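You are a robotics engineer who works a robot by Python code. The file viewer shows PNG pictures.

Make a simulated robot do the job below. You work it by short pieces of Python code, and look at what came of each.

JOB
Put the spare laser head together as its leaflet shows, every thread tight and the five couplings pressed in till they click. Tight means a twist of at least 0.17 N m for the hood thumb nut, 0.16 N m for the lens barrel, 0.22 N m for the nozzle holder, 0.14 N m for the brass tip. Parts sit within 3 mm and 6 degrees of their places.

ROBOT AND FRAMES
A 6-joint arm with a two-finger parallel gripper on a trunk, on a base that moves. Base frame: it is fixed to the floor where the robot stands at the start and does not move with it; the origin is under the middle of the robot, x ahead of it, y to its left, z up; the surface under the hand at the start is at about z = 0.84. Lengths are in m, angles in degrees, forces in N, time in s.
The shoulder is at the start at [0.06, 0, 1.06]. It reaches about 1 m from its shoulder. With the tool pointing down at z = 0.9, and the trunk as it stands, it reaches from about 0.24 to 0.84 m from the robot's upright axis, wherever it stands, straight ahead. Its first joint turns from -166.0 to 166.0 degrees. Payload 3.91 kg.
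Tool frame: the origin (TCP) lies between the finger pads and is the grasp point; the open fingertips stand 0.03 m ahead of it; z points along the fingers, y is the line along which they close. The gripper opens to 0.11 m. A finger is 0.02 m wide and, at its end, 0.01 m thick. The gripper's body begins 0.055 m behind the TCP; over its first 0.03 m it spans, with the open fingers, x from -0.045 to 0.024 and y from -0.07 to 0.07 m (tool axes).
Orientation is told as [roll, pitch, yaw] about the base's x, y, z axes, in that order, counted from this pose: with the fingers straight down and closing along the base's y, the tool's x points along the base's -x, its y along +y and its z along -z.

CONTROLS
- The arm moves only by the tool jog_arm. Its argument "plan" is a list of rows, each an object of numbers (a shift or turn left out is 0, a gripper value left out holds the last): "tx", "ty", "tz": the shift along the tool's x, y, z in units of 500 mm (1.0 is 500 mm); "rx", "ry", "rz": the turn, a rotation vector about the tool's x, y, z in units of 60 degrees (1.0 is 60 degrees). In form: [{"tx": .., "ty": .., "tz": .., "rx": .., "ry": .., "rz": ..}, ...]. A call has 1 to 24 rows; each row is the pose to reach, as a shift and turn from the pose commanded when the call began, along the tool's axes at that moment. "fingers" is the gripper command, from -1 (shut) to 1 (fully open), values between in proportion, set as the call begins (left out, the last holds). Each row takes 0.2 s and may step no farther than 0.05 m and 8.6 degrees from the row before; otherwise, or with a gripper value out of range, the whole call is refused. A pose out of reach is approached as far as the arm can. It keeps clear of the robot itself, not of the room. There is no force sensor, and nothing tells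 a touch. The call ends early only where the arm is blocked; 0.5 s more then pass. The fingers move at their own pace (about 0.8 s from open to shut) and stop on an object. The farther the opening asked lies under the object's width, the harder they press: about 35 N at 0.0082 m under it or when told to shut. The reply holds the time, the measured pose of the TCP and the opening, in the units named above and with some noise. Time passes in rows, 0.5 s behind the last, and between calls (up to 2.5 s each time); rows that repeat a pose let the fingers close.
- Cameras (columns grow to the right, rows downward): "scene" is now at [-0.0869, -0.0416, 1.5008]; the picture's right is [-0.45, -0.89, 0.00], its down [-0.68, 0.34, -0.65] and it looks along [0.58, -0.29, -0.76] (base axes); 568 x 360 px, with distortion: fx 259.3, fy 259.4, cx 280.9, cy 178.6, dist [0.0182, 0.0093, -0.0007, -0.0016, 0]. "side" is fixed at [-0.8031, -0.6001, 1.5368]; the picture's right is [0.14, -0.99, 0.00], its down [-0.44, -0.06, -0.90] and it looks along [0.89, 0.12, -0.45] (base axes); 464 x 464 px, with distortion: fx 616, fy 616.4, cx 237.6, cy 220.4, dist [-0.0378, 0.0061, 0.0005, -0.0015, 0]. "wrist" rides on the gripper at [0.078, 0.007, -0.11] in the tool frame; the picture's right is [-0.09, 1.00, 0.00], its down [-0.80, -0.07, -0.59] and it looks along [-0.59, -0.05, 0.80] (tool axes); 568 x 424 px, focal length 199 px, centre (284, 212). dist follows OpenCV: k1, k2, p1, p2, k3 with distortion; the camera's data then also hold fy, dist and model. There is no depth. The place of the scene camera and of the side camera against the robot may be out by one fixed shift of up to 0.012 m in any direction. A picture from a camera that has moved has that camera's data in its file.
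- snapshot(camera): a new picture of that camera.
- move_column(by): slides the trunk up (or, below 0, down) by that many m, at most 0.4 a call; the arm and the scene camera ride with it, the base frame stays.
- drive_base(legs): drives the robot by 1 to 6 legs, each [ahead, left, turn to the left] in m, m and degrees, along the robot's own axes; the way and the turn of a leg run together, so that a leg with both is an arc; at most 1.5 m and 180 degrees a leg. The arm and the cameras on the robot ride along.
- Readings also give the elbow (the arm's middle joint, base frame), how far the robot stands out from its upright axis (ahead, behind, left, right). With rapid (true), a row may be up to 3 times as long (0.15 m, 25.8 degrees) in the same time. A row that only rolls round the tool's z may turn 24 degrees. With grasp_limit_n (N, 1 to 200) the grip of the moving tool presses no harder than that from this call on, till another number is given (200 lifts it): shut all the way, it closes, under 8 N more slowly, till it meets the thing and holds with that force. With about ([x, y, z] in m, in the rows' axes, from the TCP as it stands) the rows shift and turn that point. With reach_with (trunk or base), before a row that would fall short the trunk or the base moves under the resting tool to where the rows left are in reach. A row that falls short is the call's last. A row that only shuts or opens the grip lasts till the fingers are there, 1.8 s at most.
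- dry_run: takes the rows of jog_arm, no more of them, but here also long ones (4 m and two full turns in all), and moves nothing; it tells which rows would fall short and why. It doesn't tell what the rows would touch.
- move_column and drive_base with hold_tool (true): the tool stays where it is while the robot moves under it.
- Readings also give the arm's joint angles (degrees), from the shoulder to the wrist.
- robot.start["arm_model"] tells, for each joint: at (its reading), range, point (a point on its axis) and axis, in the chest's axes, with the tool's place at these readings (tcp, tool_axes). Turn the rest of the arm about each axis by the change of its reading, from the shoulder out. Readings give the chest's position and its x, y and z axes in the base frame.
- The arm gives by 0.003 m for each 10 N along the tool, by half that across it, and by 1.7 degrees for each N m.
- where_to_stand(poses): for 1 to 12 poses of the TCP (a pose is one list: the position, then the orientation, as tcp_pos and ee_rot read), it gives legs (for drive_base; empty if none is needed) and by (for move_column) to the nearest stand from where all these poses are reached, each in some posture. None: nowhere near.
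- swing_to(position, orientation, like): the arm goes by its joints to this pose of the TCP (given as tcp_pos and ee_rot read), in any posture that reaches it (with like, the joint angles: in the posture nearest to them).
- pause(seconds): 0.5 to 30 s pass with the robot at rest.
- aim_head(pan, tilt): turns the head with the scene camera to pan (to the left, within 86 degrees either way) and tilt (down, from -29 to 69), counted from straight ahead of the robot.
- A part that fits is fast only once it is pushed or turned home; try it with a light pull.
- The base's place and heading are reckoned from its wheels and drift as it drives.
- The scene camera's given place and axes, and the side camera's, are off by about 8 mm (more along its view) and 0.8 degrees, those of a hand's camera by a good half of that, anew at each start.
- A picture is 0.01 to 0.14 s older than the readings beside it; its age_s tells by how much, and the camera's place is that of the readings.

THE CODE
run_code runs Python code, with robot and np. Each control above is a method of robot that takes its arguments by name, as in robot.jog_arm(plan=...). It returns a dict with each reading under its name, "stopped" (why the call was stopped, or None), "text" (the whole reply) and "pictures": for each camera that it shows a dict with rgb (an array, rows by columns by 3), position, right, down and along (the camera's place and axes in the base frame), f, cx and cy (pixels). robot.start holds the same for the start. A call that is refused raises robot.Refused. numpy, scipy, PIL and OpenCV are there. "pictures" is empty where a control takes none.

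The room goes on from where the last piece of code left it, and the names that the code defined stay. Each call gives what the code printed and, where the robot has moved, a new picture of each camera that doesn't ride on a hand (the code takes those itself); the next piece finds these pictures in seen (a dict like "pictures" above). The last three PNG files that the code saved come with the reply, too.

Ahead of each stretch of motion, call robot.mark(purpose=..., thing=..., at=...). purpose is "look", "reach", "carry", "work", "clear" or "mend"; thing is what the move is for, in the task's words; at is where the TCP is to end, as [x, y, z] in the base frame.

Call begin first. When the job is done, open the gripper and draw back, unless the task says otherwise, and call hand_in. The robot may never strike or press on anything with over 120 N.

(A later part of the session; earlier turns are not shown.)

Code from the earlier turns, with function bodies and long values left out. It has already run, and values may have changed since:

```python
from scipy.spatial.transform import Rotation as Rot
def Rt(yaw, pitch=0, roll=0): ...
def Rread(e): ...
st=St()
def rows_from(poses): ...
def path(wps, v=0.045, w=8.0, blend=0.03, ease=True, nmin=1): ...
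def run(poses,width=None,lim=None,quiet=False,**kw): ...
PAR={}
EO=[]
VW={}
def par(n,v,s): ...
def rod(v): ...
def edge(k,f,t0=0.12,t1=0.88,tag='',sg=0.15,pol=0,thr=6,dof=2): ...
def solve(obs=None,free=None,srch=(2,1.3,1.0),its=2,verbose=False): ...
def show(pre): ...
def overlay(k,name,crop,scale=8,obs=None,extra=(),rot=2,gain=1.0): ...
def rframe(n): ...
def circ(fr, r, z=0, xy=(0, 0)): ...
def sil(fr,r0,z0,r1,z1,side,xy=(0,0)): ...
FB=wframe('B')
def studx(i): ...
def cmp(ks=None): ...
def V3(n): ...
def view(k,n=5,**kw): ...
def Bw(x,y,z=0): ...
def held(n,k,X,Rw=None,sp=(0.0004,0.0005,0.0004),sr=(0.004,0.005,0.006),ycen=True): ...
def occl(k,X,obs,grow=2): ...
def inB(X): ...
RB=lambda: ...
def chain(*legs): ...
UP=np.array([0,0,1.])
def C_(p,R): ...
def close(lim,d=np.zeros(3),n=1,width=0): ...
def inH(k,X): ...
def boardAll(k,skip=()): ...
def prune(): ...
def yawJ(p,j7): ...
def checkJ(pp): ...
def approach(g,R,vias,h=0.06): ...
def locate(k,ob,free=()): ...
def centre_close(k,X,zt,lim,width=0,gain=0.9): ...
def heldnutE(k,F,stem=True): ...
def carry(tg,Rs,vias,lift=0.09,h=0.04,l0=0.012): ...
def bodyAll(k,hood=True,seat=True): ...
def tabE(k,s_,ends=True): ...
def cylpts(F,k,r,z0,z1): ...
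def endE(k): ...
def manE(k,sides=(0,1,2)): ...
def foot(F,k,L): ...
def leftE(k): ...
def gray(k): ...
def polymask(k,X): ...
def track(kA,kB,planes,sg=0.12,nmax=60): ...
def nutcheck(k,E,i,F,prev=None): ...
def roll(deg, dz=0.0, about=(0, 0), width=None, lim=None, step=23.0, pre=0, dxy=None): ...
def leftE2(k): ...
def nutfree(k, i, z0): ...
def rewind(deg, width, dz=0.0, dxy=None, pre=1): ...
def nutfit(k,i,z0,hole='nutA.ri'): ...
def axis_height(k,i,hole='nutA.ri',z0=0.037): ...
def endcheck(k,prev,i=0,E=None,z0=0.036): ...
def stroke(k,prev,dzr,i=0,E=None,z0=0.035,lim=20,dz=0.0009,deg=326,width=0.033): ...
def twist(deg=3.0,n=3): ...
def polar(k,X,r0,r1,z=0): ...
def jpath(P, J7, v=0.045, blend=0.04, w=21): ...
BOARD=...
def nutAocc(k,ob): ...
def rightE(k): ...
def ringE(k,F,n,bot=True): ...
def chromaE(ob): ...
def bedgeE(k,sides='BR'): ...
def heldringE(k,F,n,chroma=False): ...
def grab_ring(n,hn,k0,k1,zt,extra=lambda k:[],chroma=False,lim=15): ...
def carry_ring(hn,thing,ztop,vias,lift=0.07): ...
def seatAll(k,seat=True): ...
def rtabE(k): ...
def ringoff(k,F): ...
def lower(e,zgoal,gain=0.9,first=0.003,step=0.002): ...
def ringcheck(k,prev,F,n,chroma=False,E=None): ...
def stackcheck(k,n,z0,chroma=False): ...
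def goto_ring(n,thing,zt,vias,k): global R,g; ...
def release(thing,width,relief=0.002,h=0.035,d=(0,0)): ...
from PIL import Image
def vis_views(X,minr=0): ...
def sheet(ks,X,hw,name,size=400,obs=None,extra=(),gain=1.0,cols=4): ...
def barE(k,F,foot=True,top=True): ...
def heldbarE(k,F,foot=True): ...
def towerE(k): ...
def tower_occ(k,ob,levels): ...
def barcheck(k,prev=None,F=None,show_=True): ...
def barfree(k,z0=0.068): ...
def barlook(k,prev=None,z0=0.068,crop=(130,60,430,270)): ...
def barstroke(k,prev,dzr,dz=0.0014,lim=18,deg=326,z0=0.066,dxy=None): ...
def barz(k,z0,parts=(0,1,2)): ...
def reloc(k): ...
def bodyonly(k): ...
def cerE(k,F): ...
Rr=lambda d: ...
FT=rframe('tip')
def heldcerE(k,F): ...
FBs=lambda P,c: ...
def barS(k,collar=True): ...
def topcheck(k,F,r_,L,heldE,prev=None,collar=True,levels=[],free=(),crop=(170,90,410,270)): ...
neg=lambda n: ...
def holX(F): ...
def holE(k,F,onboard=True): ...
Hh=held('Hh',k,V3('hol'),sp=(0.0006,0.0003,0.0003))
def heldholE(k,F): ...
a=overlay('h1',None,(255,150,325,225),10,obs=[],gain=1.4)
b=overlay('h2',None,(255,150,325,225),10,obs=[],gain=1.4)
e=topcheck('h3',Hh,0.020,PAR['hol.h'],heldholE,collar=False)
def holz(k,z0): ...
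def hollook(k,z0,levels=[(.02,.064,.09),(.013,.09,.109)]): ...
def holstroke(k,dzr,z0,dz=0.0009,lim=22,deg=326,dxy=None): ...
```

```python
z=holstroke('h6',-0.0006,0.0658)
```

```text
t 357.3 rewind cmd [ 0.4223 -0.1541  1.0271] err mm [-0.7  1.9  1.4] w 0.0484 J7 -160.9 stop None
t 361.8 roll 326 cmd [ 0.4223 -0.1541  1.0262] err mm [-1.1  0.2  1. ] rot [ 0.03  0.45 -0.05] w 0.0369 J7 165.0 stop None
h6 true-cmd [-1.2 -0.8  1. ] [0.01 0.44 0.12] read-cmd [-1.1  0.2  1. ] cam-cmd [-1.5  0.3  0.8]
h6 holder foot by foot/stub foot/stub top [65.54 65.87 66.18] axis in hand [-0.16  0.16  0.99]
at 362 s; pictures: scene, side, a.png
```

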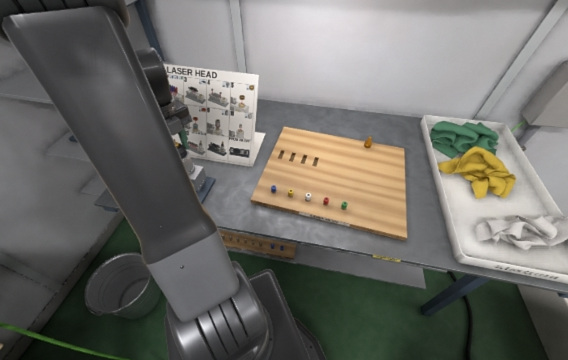

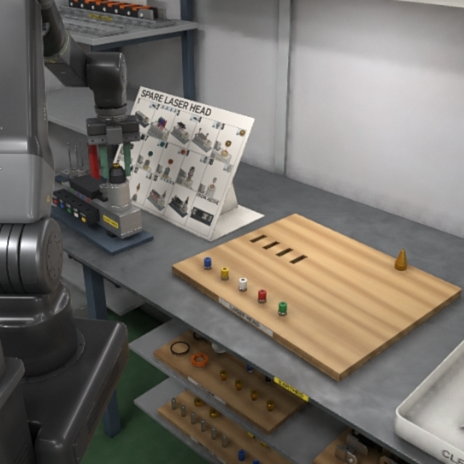

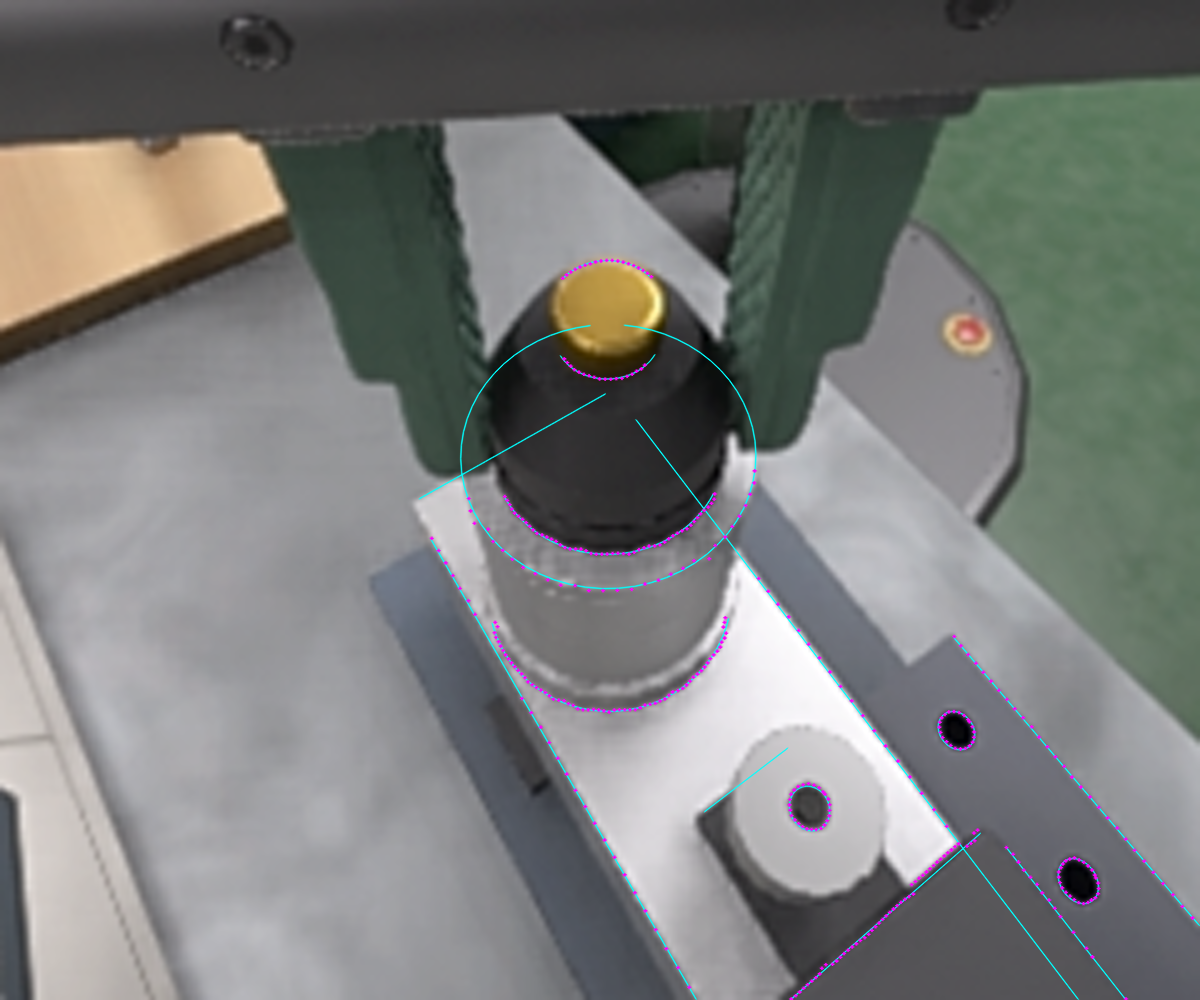

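```python
z=holstroke('h7',-0.0001,0.0653,dz=0.0004,deg=205,lim=24)
```

```text
t 364.6 rewind cmd [ 0.4223 -0.1541  1.0263] err mm [ 0.6 -0.2  1.7] w 0.0481 J7 -40.1 stop None
t 368.9 roll 205 cmd [ 0.4223 -0.1541  1.0259] err mm [-0.1  0.4  0.2] rot [0.18 0.08 0.15] w 0.0372 J7 164.7 stop None
h7 true-cmd [-0.5 -0.5  0.3] [0.26 0.2  0.36] read-cmd [-0.1  0.4  0.2] cam-cmd [-1.   0.3  0.7]
h7 holder foot by foot/stub foot/stub top [64.89 65.22 65.59] axis in hand [-0.9   0.1   0.61]
at 369 s; pictures: scene, side, a.png
```

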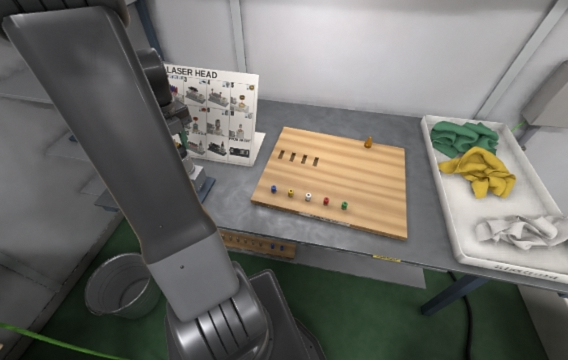

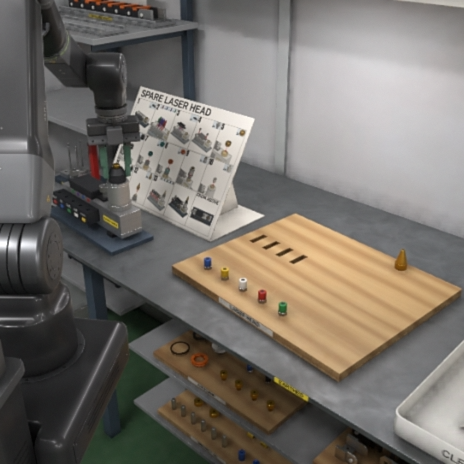

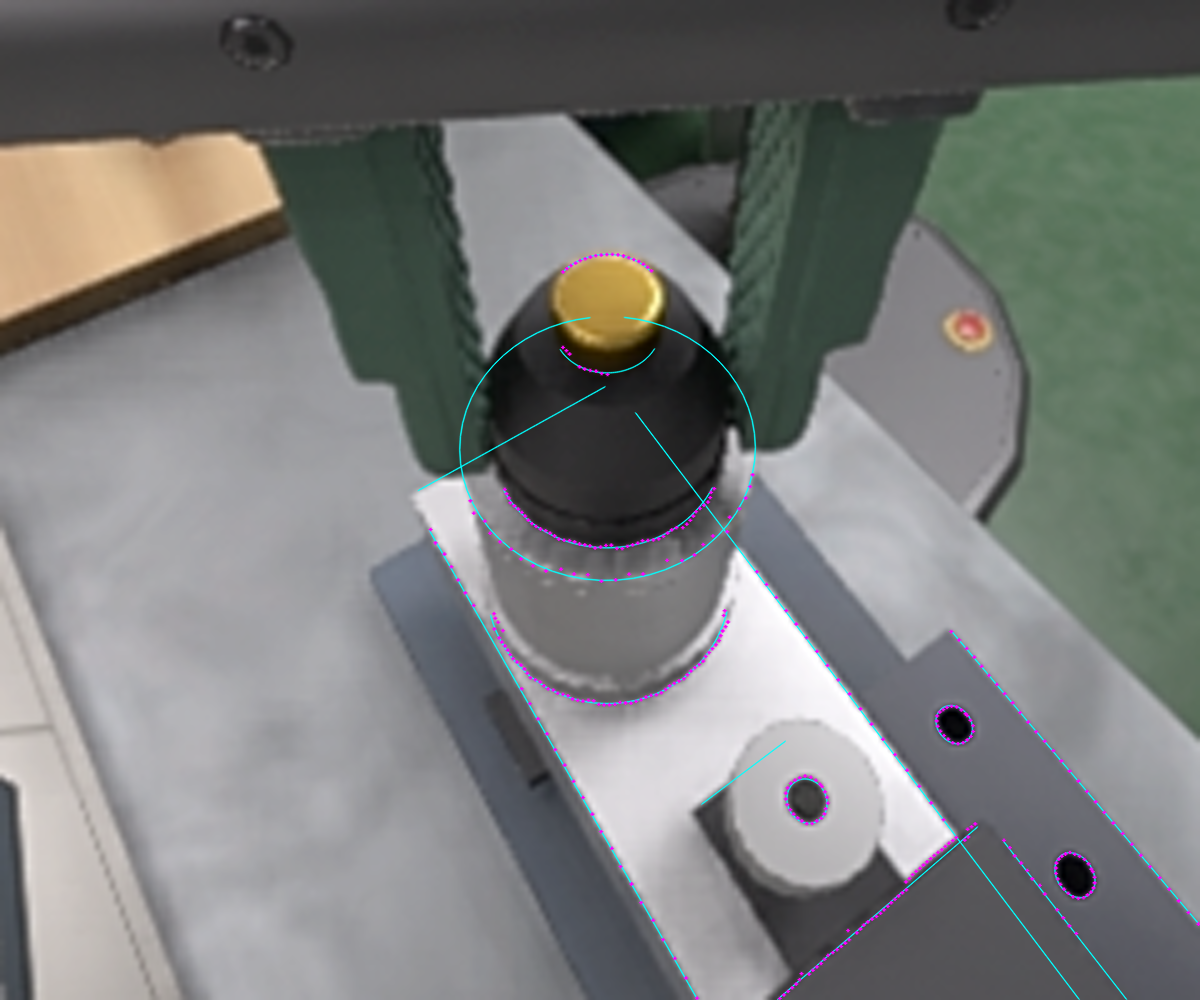

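```python
rewind(185,0.048,dz=-0.0001,pre=1,dxy=st.R@np.array([-0.0005,0,0]))
roll(176,dz=0.0003,width=0,lim=24,pre=2)
z=hollook('h8',0.065)
```

```text
t 371.5 rewind cmd [ 0.4219 -0.1542  1.026 ] err mm [-0.2 -0.7  1.9] w 0.0482 J7 -20.0 stop None
t 375.3 roll 176 cmd [ 0.4219 -0.1542  1.0257] err mm [0.  0.4 0.6] rot [0.03 0.14 0.25] w 0.0372 J7 155.7 stop None
h8 true-cmd [-1.  -0.6  0. ] [0.07 0.18 0.38] read-cmd [0.  0.4 0.6] cam-cmd [-1.7 -0.5 -0.5]
h8 holder foot by foot/stub foot/stub top [64.64 65.06 65.42] axis in hand [0.05 0.23 0.3 ]
at 375 s; pictures: scene, side, a.png
```

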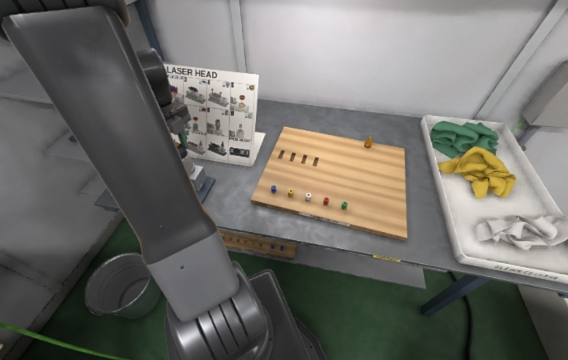

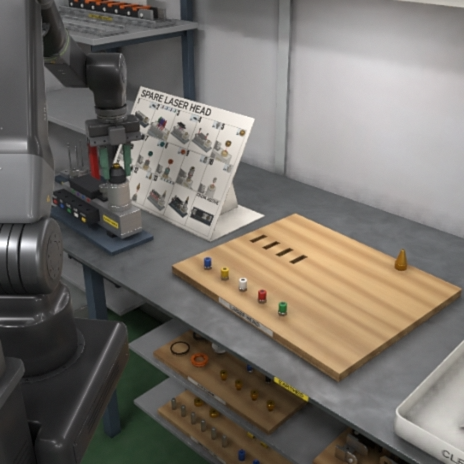

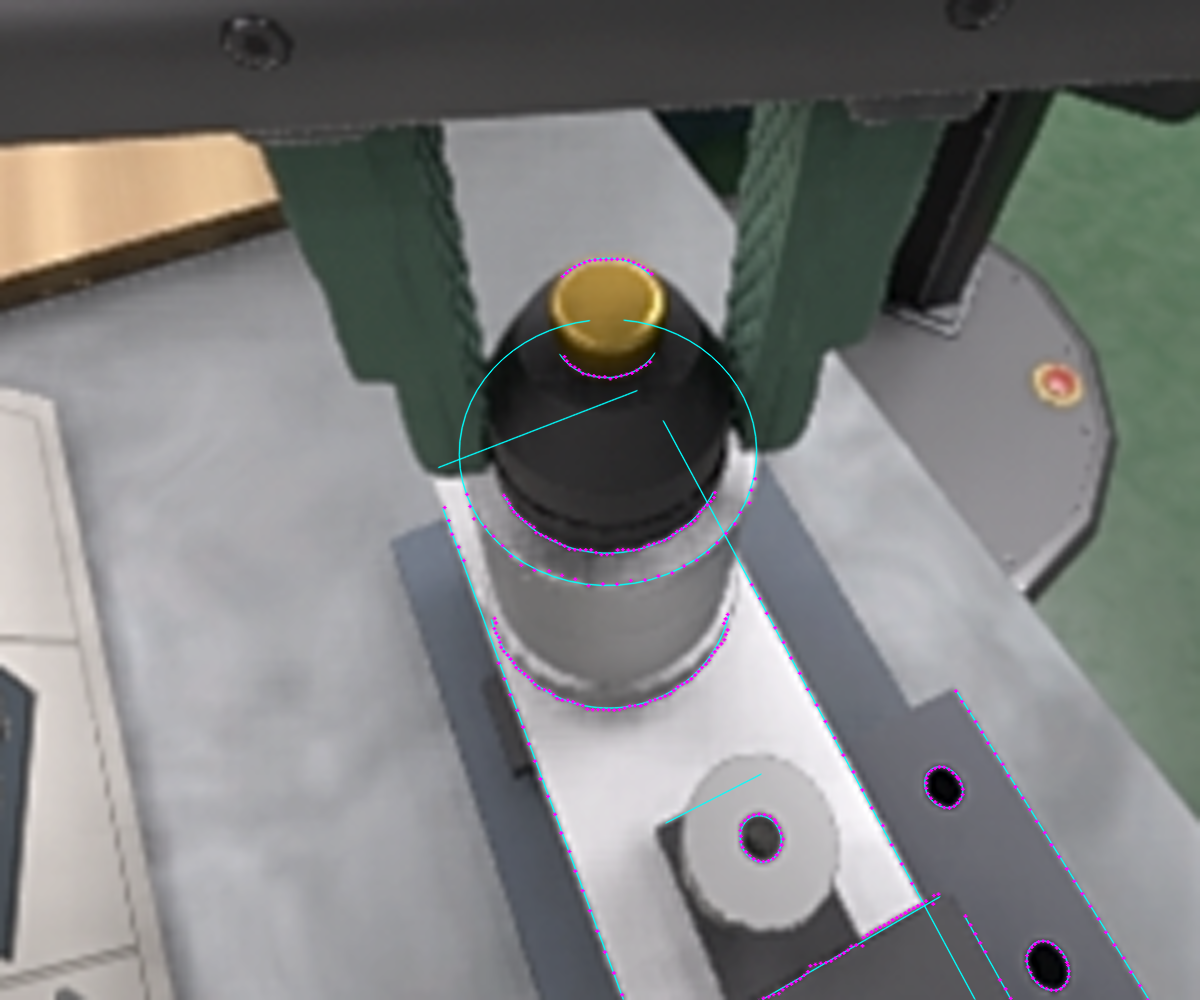

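```python
rows=[dict(rz=a/60) for a in(0.5,2,4,6,8)]
r=robot.jog_arm(plan=rows,fingers=-1,grasp_limit_n=35); st.last=r; st.R=st.R@rod([0,0,np.radians(8)])
print(r['clock'],'lag',np.round(Rot.from_matrix(Rread(r['ee_rot'])@st.R.T).as_rotvec(degrees=True),2),r['gripper_width'],r['joint angles'][-1],r['stopped'])
z=hollook('h9',0.065)
```

```text
376.7 lag [0.1  0.26 0.65] 0.0367 163.4 None
h9 true-cmd [-0.3 -0.4 -0. ] [0.1  0.29 0.77] read-cmd [-1.   0.3 -0.2] cam-cmd [-1.6  1.1 -0. ]
h9 holder foot by foot/stub foot/stub top [65.25 65.6  65.64] axis in hand [-0.63  0.09 -0.29]
at 377 s; pictures: scene, side, a.png
```

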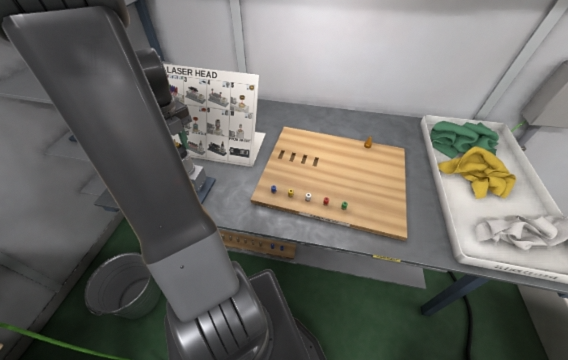

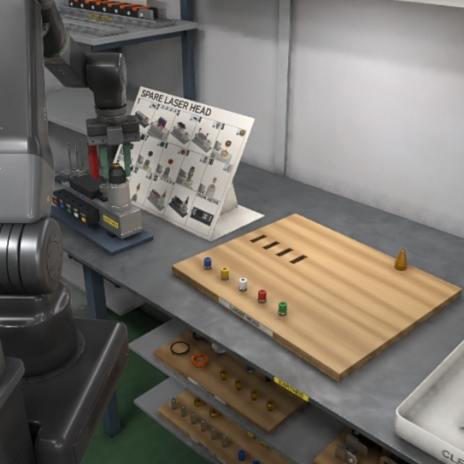

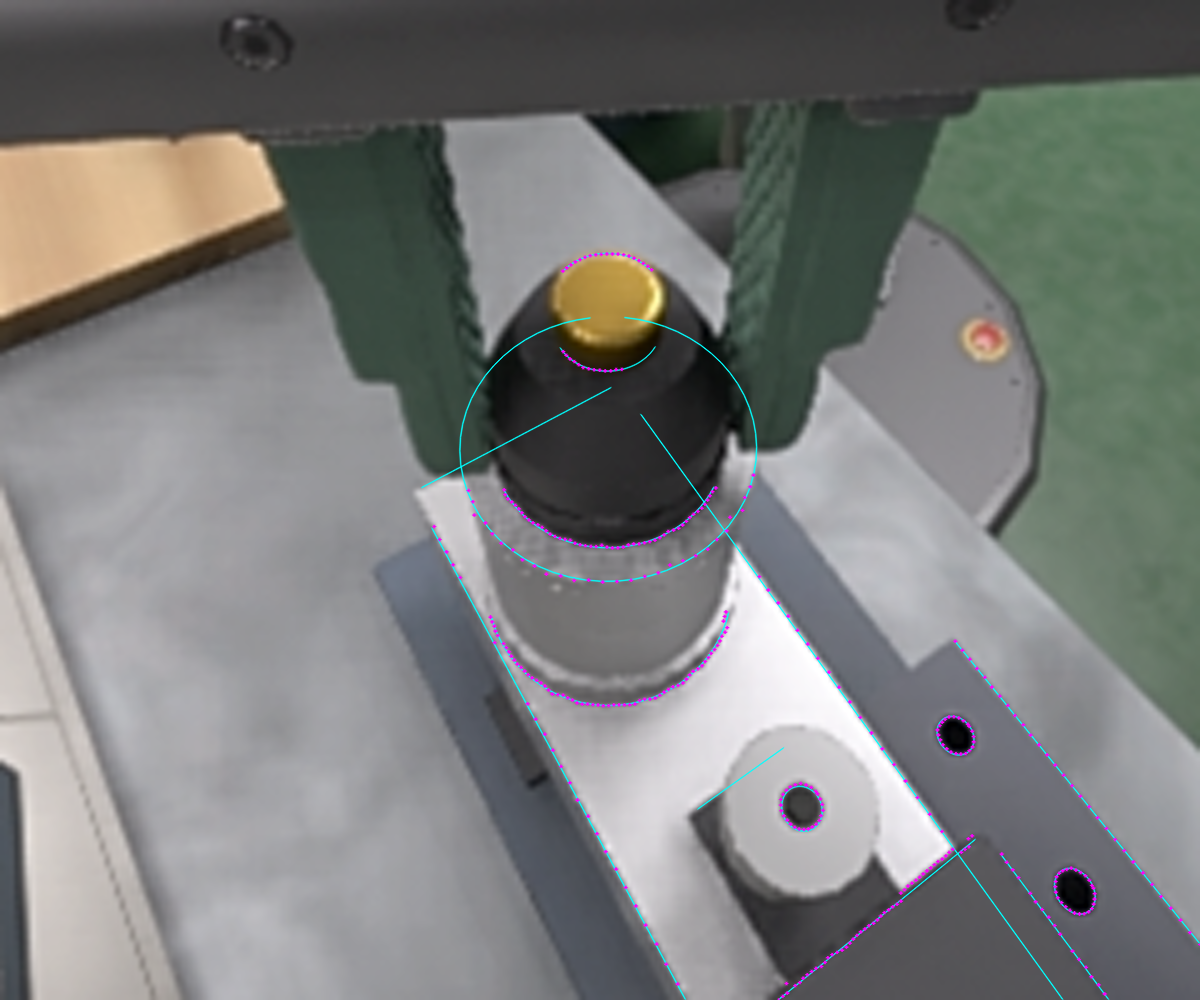

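```python
for a,v in dict(rt=0.0035,rb=0.0112,zb=0.033,rf=0.0127,h=0.044).items(): par('tip.'+a,v,0.002)
def tipX(F): return [circ(F,'tip.rt'),circ(F,'tip.rb',neg('tip.zb')),circ(F,'tip.rf',neg('tip.zb')),circ(F,'tip.rf',neg('tip.h'))]
sheet(['t0','a0','d0','c0'],V3('tip')-0.025*UP,0.03,'a.png',size=700,extra=tipX(FT),cols=2,gain=1.2)
```

```text
at 377 s; pictures: a.png
```

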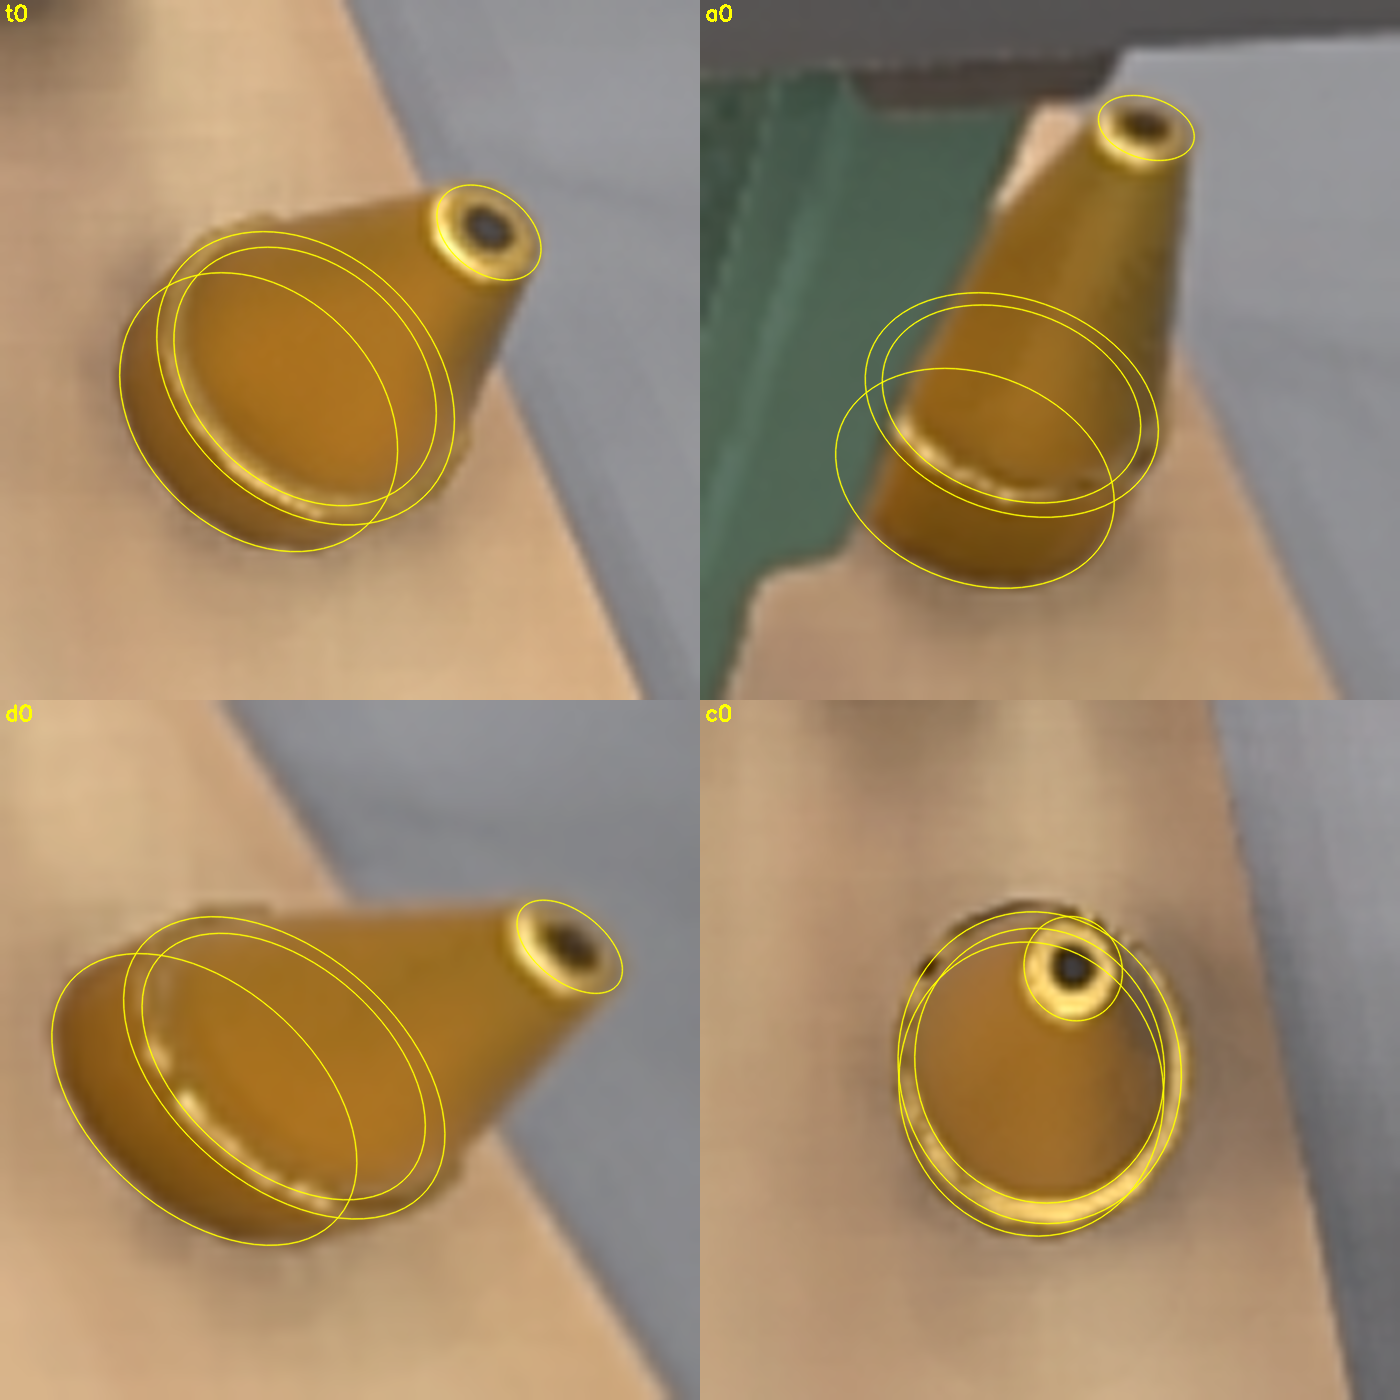

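```python
PAR['tip.rf']=0.013;PAR['tip.zb']=0.032;PAR['tip.rb']=0.0113
def tipE(k,F,onboard=True):
    hb=(lambda P:0.8589-P['tip.z']) if onboard else neg('tip.h')
    ob=[edge(k,circ(F,'tip.ri'),0,0.98,'tip_h',pol=1,dof=3),edge(k,circ(F,'tip.rf',hb),0.3,0.7,'tip_f',sg=0.25,pol=1)]
    ob+=[edge(k,sil(F,'tip.rb',neg('tip.zb'),'tip.rt',0,s_),0.2,0.9,'tip_c',sg=0.25) for s_ in(-1,1)]
    return ob
EO[:]=[o for o in EO if o['tag']!='tip_h']
ob=sum([tipE(k,FT) for k in['t0','t1','d0']],[])+tipE('a0',FT)[:2]+tipE('c0',FT)[:1]
solve(ob,lambda n:n.startswith('tip.') and n!='tip.zb',srch=(2,1.3,1)); prune(); PAR['tip.h']=PAR['tip.z']-0.8589; show('tip.')
p0=st.p.copy()
robot.mark(purpose='clear',thing='nozzle holder',at=(p0+0.047*UP).tolist())
run([(p0+0.0005*UP,Rr(-0.4)),(p0+0.001*UP,Rr(-0.8)),(p0+0.006*UP,Rr(-3)),(p0+0.026*UP,Rr(-11)),(p0+0.047*UP,Rr(-19))],width=0.050)
g=np.r_[V3('tip')[:2],0.8589+0.0335]; R=Rt(yawJ(g,-160))
robot.mark(purpose='reach',thing='brass tip',at=g.tolist())
j0=st.last['joint angles'][-1]
pp=chain(lambda:jpath([[0.375,-0.30,1.075],[0.352,-0.46,1.05],[0.346,-0.62,1.01],C_(g+0.07*UP,R)[0],C_(g+0.018*UP,R)[0]],[j0-70,j0-148,j0-226,-160,-160]),lambda:path([C_(g,R)],v=0.008,ease=False))
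checkJ(pp)
for p,R_ in pp: print(np.round(p,3),np.round(np.degrees(np.arctan2(-R_[1,0],-R_[0,0])),1))
print(robot.dry_run(plan=rows_from(pp))['text'][:600])
```

```text
tip.x=343.08(0.07) tip.y=-787.36(0.03) tip.z=902.87(0.10) tip.ri=1.69(0.03) tip.rt=3.39(0.11) tip.rb=12.74(0.14) tip.zb=32.00(0.00) tip.rf=12.79(0.09) tip.h=43.97(0.00)
t 378.1 cmd [ 0.4219 -0.1542  1.0727] err mm [-0.3  1.   0.2] rot [0.01 0.14 0.15] w 0.051 J7 144.8 stop None
rows 20 J7 -160.0 133.0 J3 min 26.0
[ 0.414 -0.179  1.073] -128.2
[ 0.4   -0.221  1.074] -113.4
[ 0.387 -0.263  1.074] -98.6
[ 0.376 -0.305  1.073] -83.6
[ 0.368 -0.348  1.068] -67.8
[ 0.362 -0.39   1.061] -52.0
[ 0.356 -0.433  1.054] -36.3
[ 0.352 -0.476  1.046] -20.0
[ 0.35  -0.519  1.035] -2.9
[ 0.348 -0.561  1.025] 14.2
[ 0.347 -0.603  1.014] 31.3
[ 0.346 -0.646  1.003] 48.6
[ 0.345 -0.688  0.991] 66.0
[ 0.344 -0.73   0.978] 83.4
[ 0.344 -0.772  0.965] 101.2
[ 0.344 -0.787  0.928] 107.1
[ 0.344 -0.787  0.91 ] 107.1
[ 0.344 -0.787  0.904] 107.1
[ 0.344 -0.787  0.898] 107.1
[ 0.344 -0.787  0.892] 107.0
would fall short: row 12, 13, 14, 15, 16, 17, 18, 19, 20 (row 12: joint 6 at its end (1 is at the shoulder); short by 0.011 m and 95.0 degrees; another posture of the arm reaches the last pose; with reach_with the robot looks for a place from which the rows are in reach)
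at 378 s; pictures: scene, side
```

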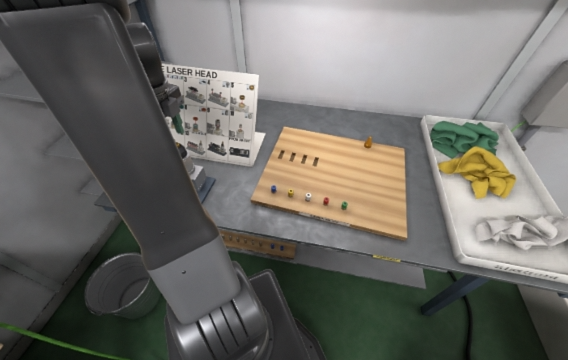

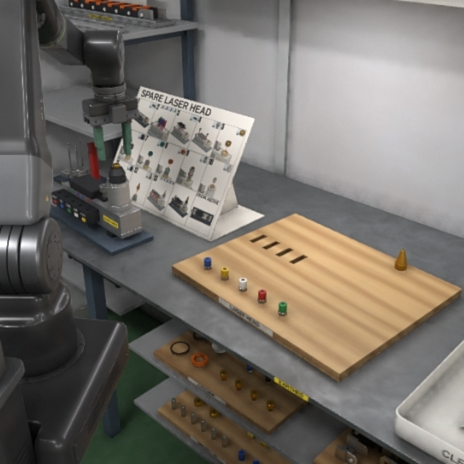

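```python
rows_from0=rows_from
def rows_from(poses):
    rows=rows_from0(poses); prev=np.zeros(3)
    for r_ in rows:
        v=np.array([r_.get(a,0) for a in('rx','ry','rz')])*60; n=np.linalg.norm(v)
        if n>1e-6:
            alt=v-360*v/n
            if np.linalg.norm(alt-prev)<np.linalg.norm(v-prev): v=alt
        prev=v
        for a,x in zip(('rx','ry','rz'),v): r_[a]=float(x/60)
    return rows
print([round(r_['rz']*60) for r_ in rows_from(pp)])
print(robot.dry_run(plan=rows_from(pp))['text'][:600])
```

```text
[-9, -24, -39, -54, -69, -85, -101, -117, -134, -151, -168, -186, -203, -221, -238, -244, -244, -244, -244, -244]
every row is in reach
at 378 s; pictures: scene, side
```

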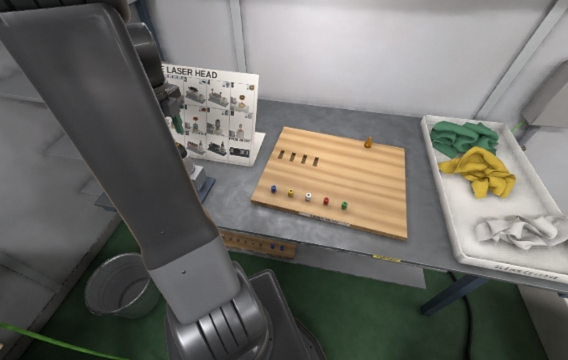

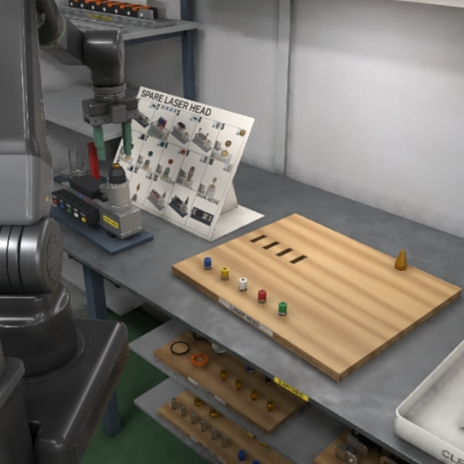

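```python
run(pp,width=0.043,rapid=True)
k='q0'; view(k); ob=boardAll(k)+bedgeE(k,'BRF'); occl(k,cylpts(FT,k,.0135,0,-.044),ob); ho=tipE(k,FT); locate(k,ob+ho)
print(inH(k,V3('tip'))*1e3); overlay(k,'a.png',(0,0,568,270),3,gain=1.1);
```

```text
t 383.1 cmd [ 0.3436 -0.7871  0.892 ] err mm [ 1.5 -0.1  0.8] rot [-0.06  0.19 -0.15] w 0.0427 J7 -159.7 stop None
q0 true-cmd [1.3 0.4 0.4] [-0.04  0.14 -0.05] read-cmd [ 1.5 -0.1  0.8] cam-cmd [ 1.9  0.7 -0.1]
[  0.175    1.9416 -10.4975]
at 383 s; pictures: scene, side, a.png
```

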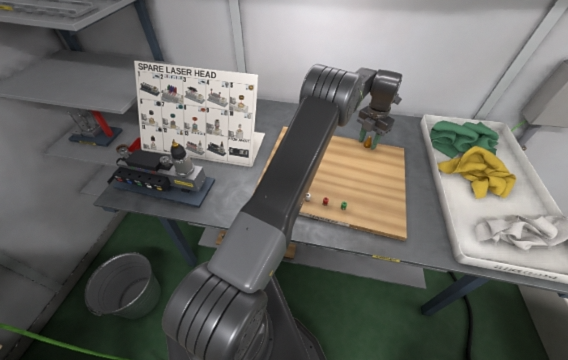

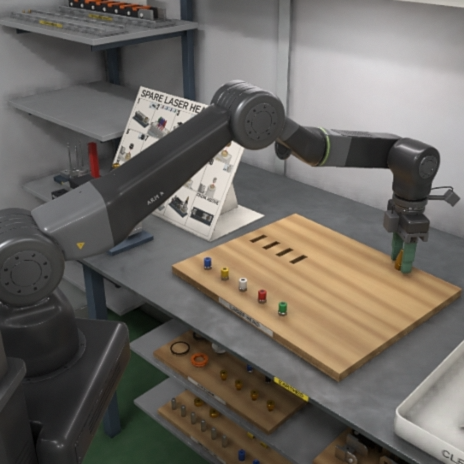

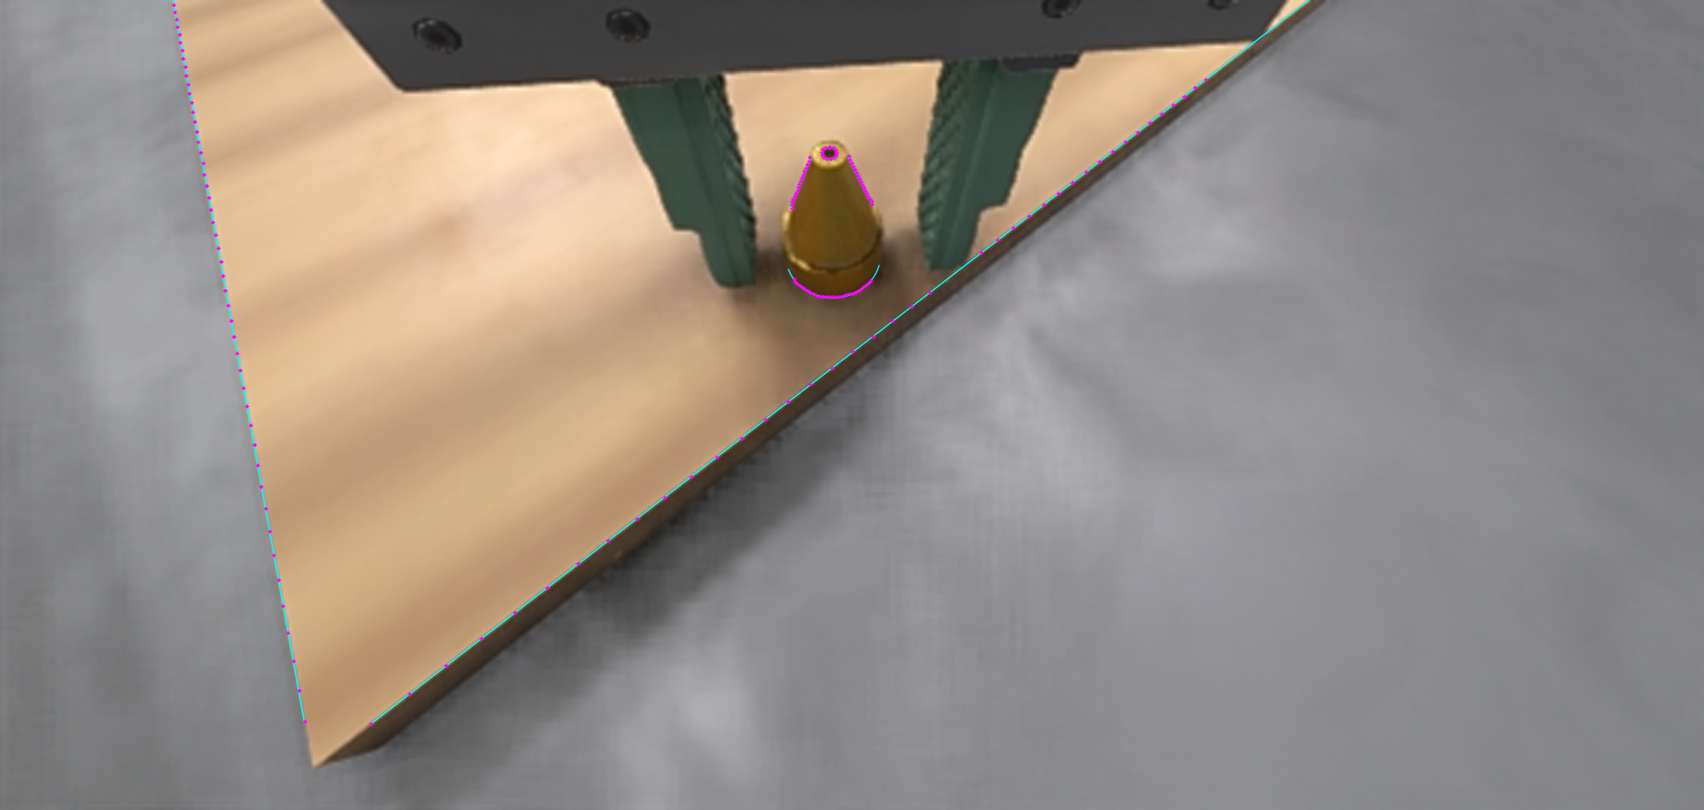

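```python
q=inH('q0',V3('tip')); d=st.R@np.array([0.85*q[0],0.85*q[1],q[2]+0.0110]); r=close(22,d,n=3)
k='q1'; view(k); ob=bedgeE(k,'BR'); occl(k,cylpts(FT,k,.0135,0,-.044),ob); solve(ob,lambda m:m.startswith(k+'.'),srch=(3,2,1))
ob+=track('q0',k,[BOARD],sg=0.2); solve(ob,lambda m:m.startswith(k+'.'),srch=(1,)); prune(); cmp([k]); VW[k]['contact']=True
Hp=held('Hp',k,V3('tip'),sp=(0.0006,0.0003,0.0003),sr=(0.004,0.01,0.006)); show('Hp')
def heldtipE(k,F):
    ob=tipE(k,F,False); ob[1]['t0'],ob[1]['t1']=0.35,0.65
    for o in ob:o['nomask']=True
    return ob
ho=heldtipE(k,Hp); solve(ho,lambda m:m.startswith('Hp.'),srch=(1.5,1)); show('Hp')
overlay(k,'b.png',(250,155,330,235),10,gain=1.2);
```

```text
t 384.2 cmd [ 0.3421 -0.7877  0.8915] err mm [0.  0.4 2.3] rot [ 0.13  0.25 -0.05] w 0.0252 J7 -159.9 stop None
q1 true-cmd [0.3 0.6 1.8] [ 0.09  0.21 -0.02] read-cmd [0.  0.4 2.3] cam-cmd [0.2 0.1 1.5]
Hp.x=0.48(0.18) Hp.y=0.00(0.15) Hp.z=-9.57(0.27) Hp.rx=0.00(0.18) Hp.ry=0.15(0.19) Hp.rz=0.00(0.22)
Hp.x=-0.05(0.22) Hp.y=0.11(0.07) Hp.z=-9.72(0.27) Hp.rx=0.01(0.19) Hp.ry=0.41(0.28) Hp.rz=-0.00(0.34)
at 384 s; pictures: scene, side, b.png
```

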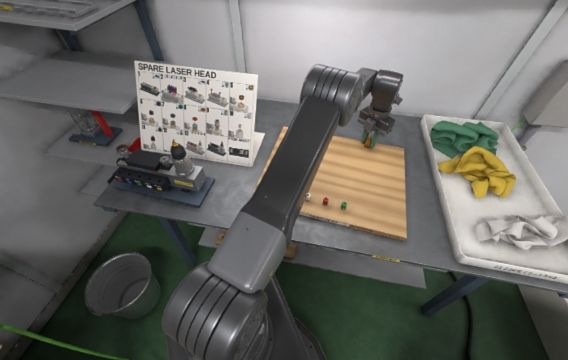

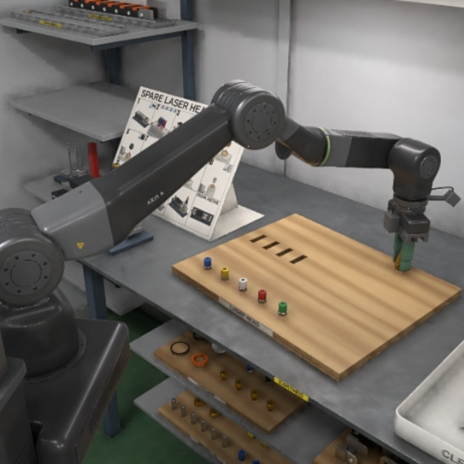

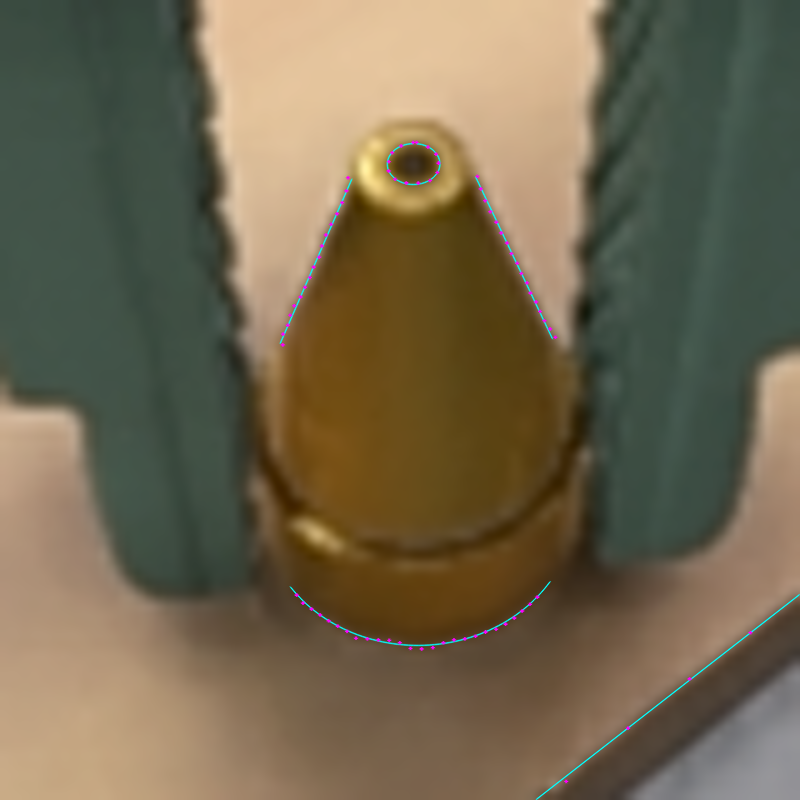

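```python
tg0=Bw(PAR['B.c']+PAR['S.x'],0,0.1088+PAR['tip.h']); Rs=Rt(yawJ(tg0,-160)); tg=tg0-Rs@V3('Hp')
robot.mark(purpose='carry',thing='brass tip',at=(tg-0.008*UP).tolist())
p0=st.p.copy()
pp=chain(lambda:path([(p0+0.012*UP,st.R)],v=0.012,ease=False),
 lambda:jpath([p0+0.06*UP,[0.355,-0.45,1.06],[0.385,-0.27,1.095],tg+0.03*UP,C_(tg+0.008*UP,Rs)[0]],[-160]*5,w=8),
 lambda:path([C_(tg,Rs)],v=0.004,ease=False))
run(checkJ(pp))
HL=[(.02,.064,.09),(.013,.09,.105)]
FHs=lambda P,c:(lambda o,R:(o+R@np.array([P['B.c']+P['S.x'],P['S.y'],P['S.z']+P['hol.h']]),R))(*FB(P,c))
barS0=barS
def barS(k,collar=True):
    ob=barS0(k,False)
    ob+=[edge(k,circ(FHs,'hol.rf',neg('hol.h')),0.27,0.73,'hol_f',sg=0.25,pol=1)]
    return ob
e=topcheck('q2',Hp,0.0135,PAR['tip.h'],heldtipE,collar=False,levels=HL,crop=(190,70,390,250))
```

```text
rows 21 J7 -162.0 -160.0 J3 min 26.0
t 389.6 cmd [ 0.4216 -0.1546  1.0635] err mm [0.4 0.  2.2] rot [ 0.1  -0.02  0.17] w 0.0248 J7 -160.3 stop None
q2 true-cmd [ 0.9 -0.7  2.9] [ 0.13 -0.03  0.26] read-cmd [0.4 0.  2.2] cam-cmd [0.9 0.6 2.8]
held residuals [np.float64(0.39), np.float64(0.24), np.float64(0.08), np.float64(0.05)] tower [np.float64(-0.04), np.float64(0.05), np.float64(0.16)]
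q2 foot [  0.7987  -1.5027 111.3341] [-0.32  0.3 ]
at 390 s; pictures: scene, side, a.png
```

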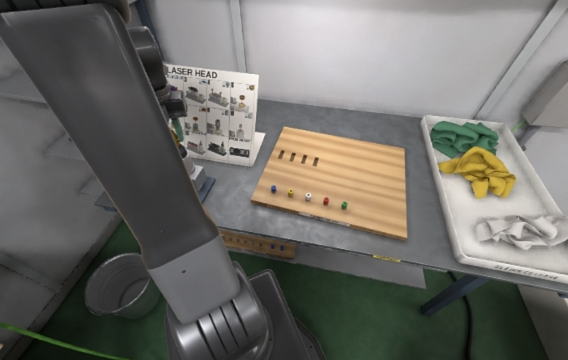

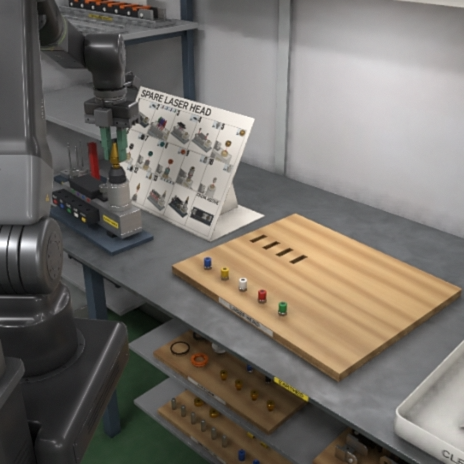

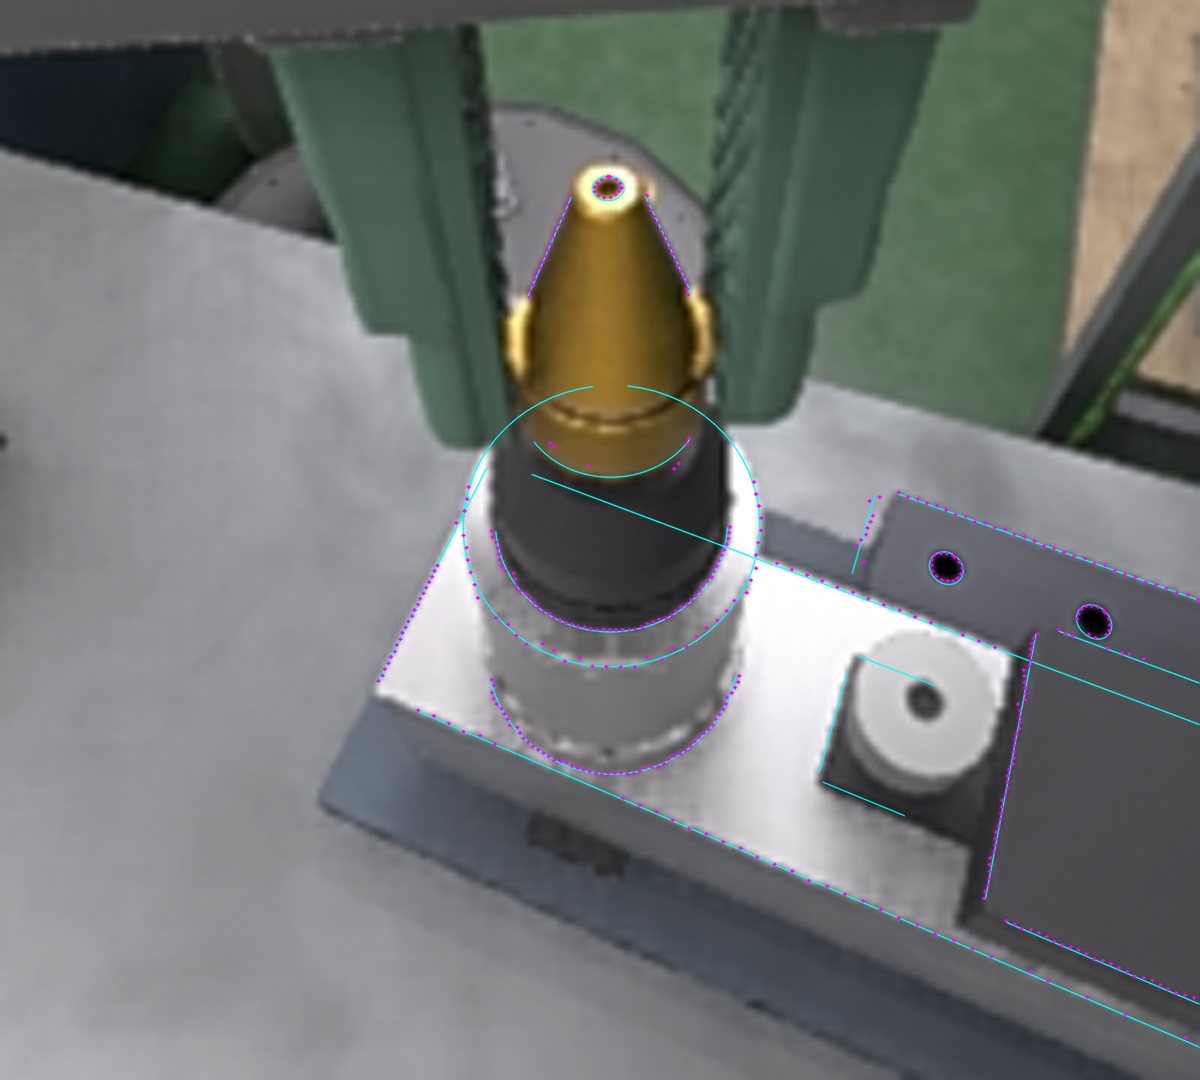

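```python
heldtipE0=heldtipE
def heldtipE(k,F):
    ob=heldtipE0(k,F); ob[1]['pol']=0; return ob
a=st.p-RB()@np.array([0.55*e[0],0.55*e[1],0])
run([(a-0.0015*UP,st.R),(a-0.003*UP,st.R)])
e=topcheck('q3',Hp,0.0135,PAR['tip.h'],heldtipE,collar=False,levels=HL,crop=(190,70,390,250))
```

```text
t 390.2 cmd [ 0.4206 -0.1544  1.0605] err mm [1.8 0.  1.5] rot [ 0.1  -0.02  0.17] w 0.0248 J7 -160.2 stop None
q3 true-cmd [ 0.3 -0.4  2.1] [0.11 0.01 0.27] read-cmd [1.8 0.  1.5] cam-cmd [-0.3  0.7  2.4]
held residuals [np.float64(0.32), np.float64(-0.33), np.float64(0.07), np.float64(0.07)] tower [np.float64(0.05), np.float64(0.01), np.float64(0.05)]
q3 foot [  0.1611  -0.0978 107.5318] [-0.27  0.28]
at 390 s; pictures: scene, side, a.png
```

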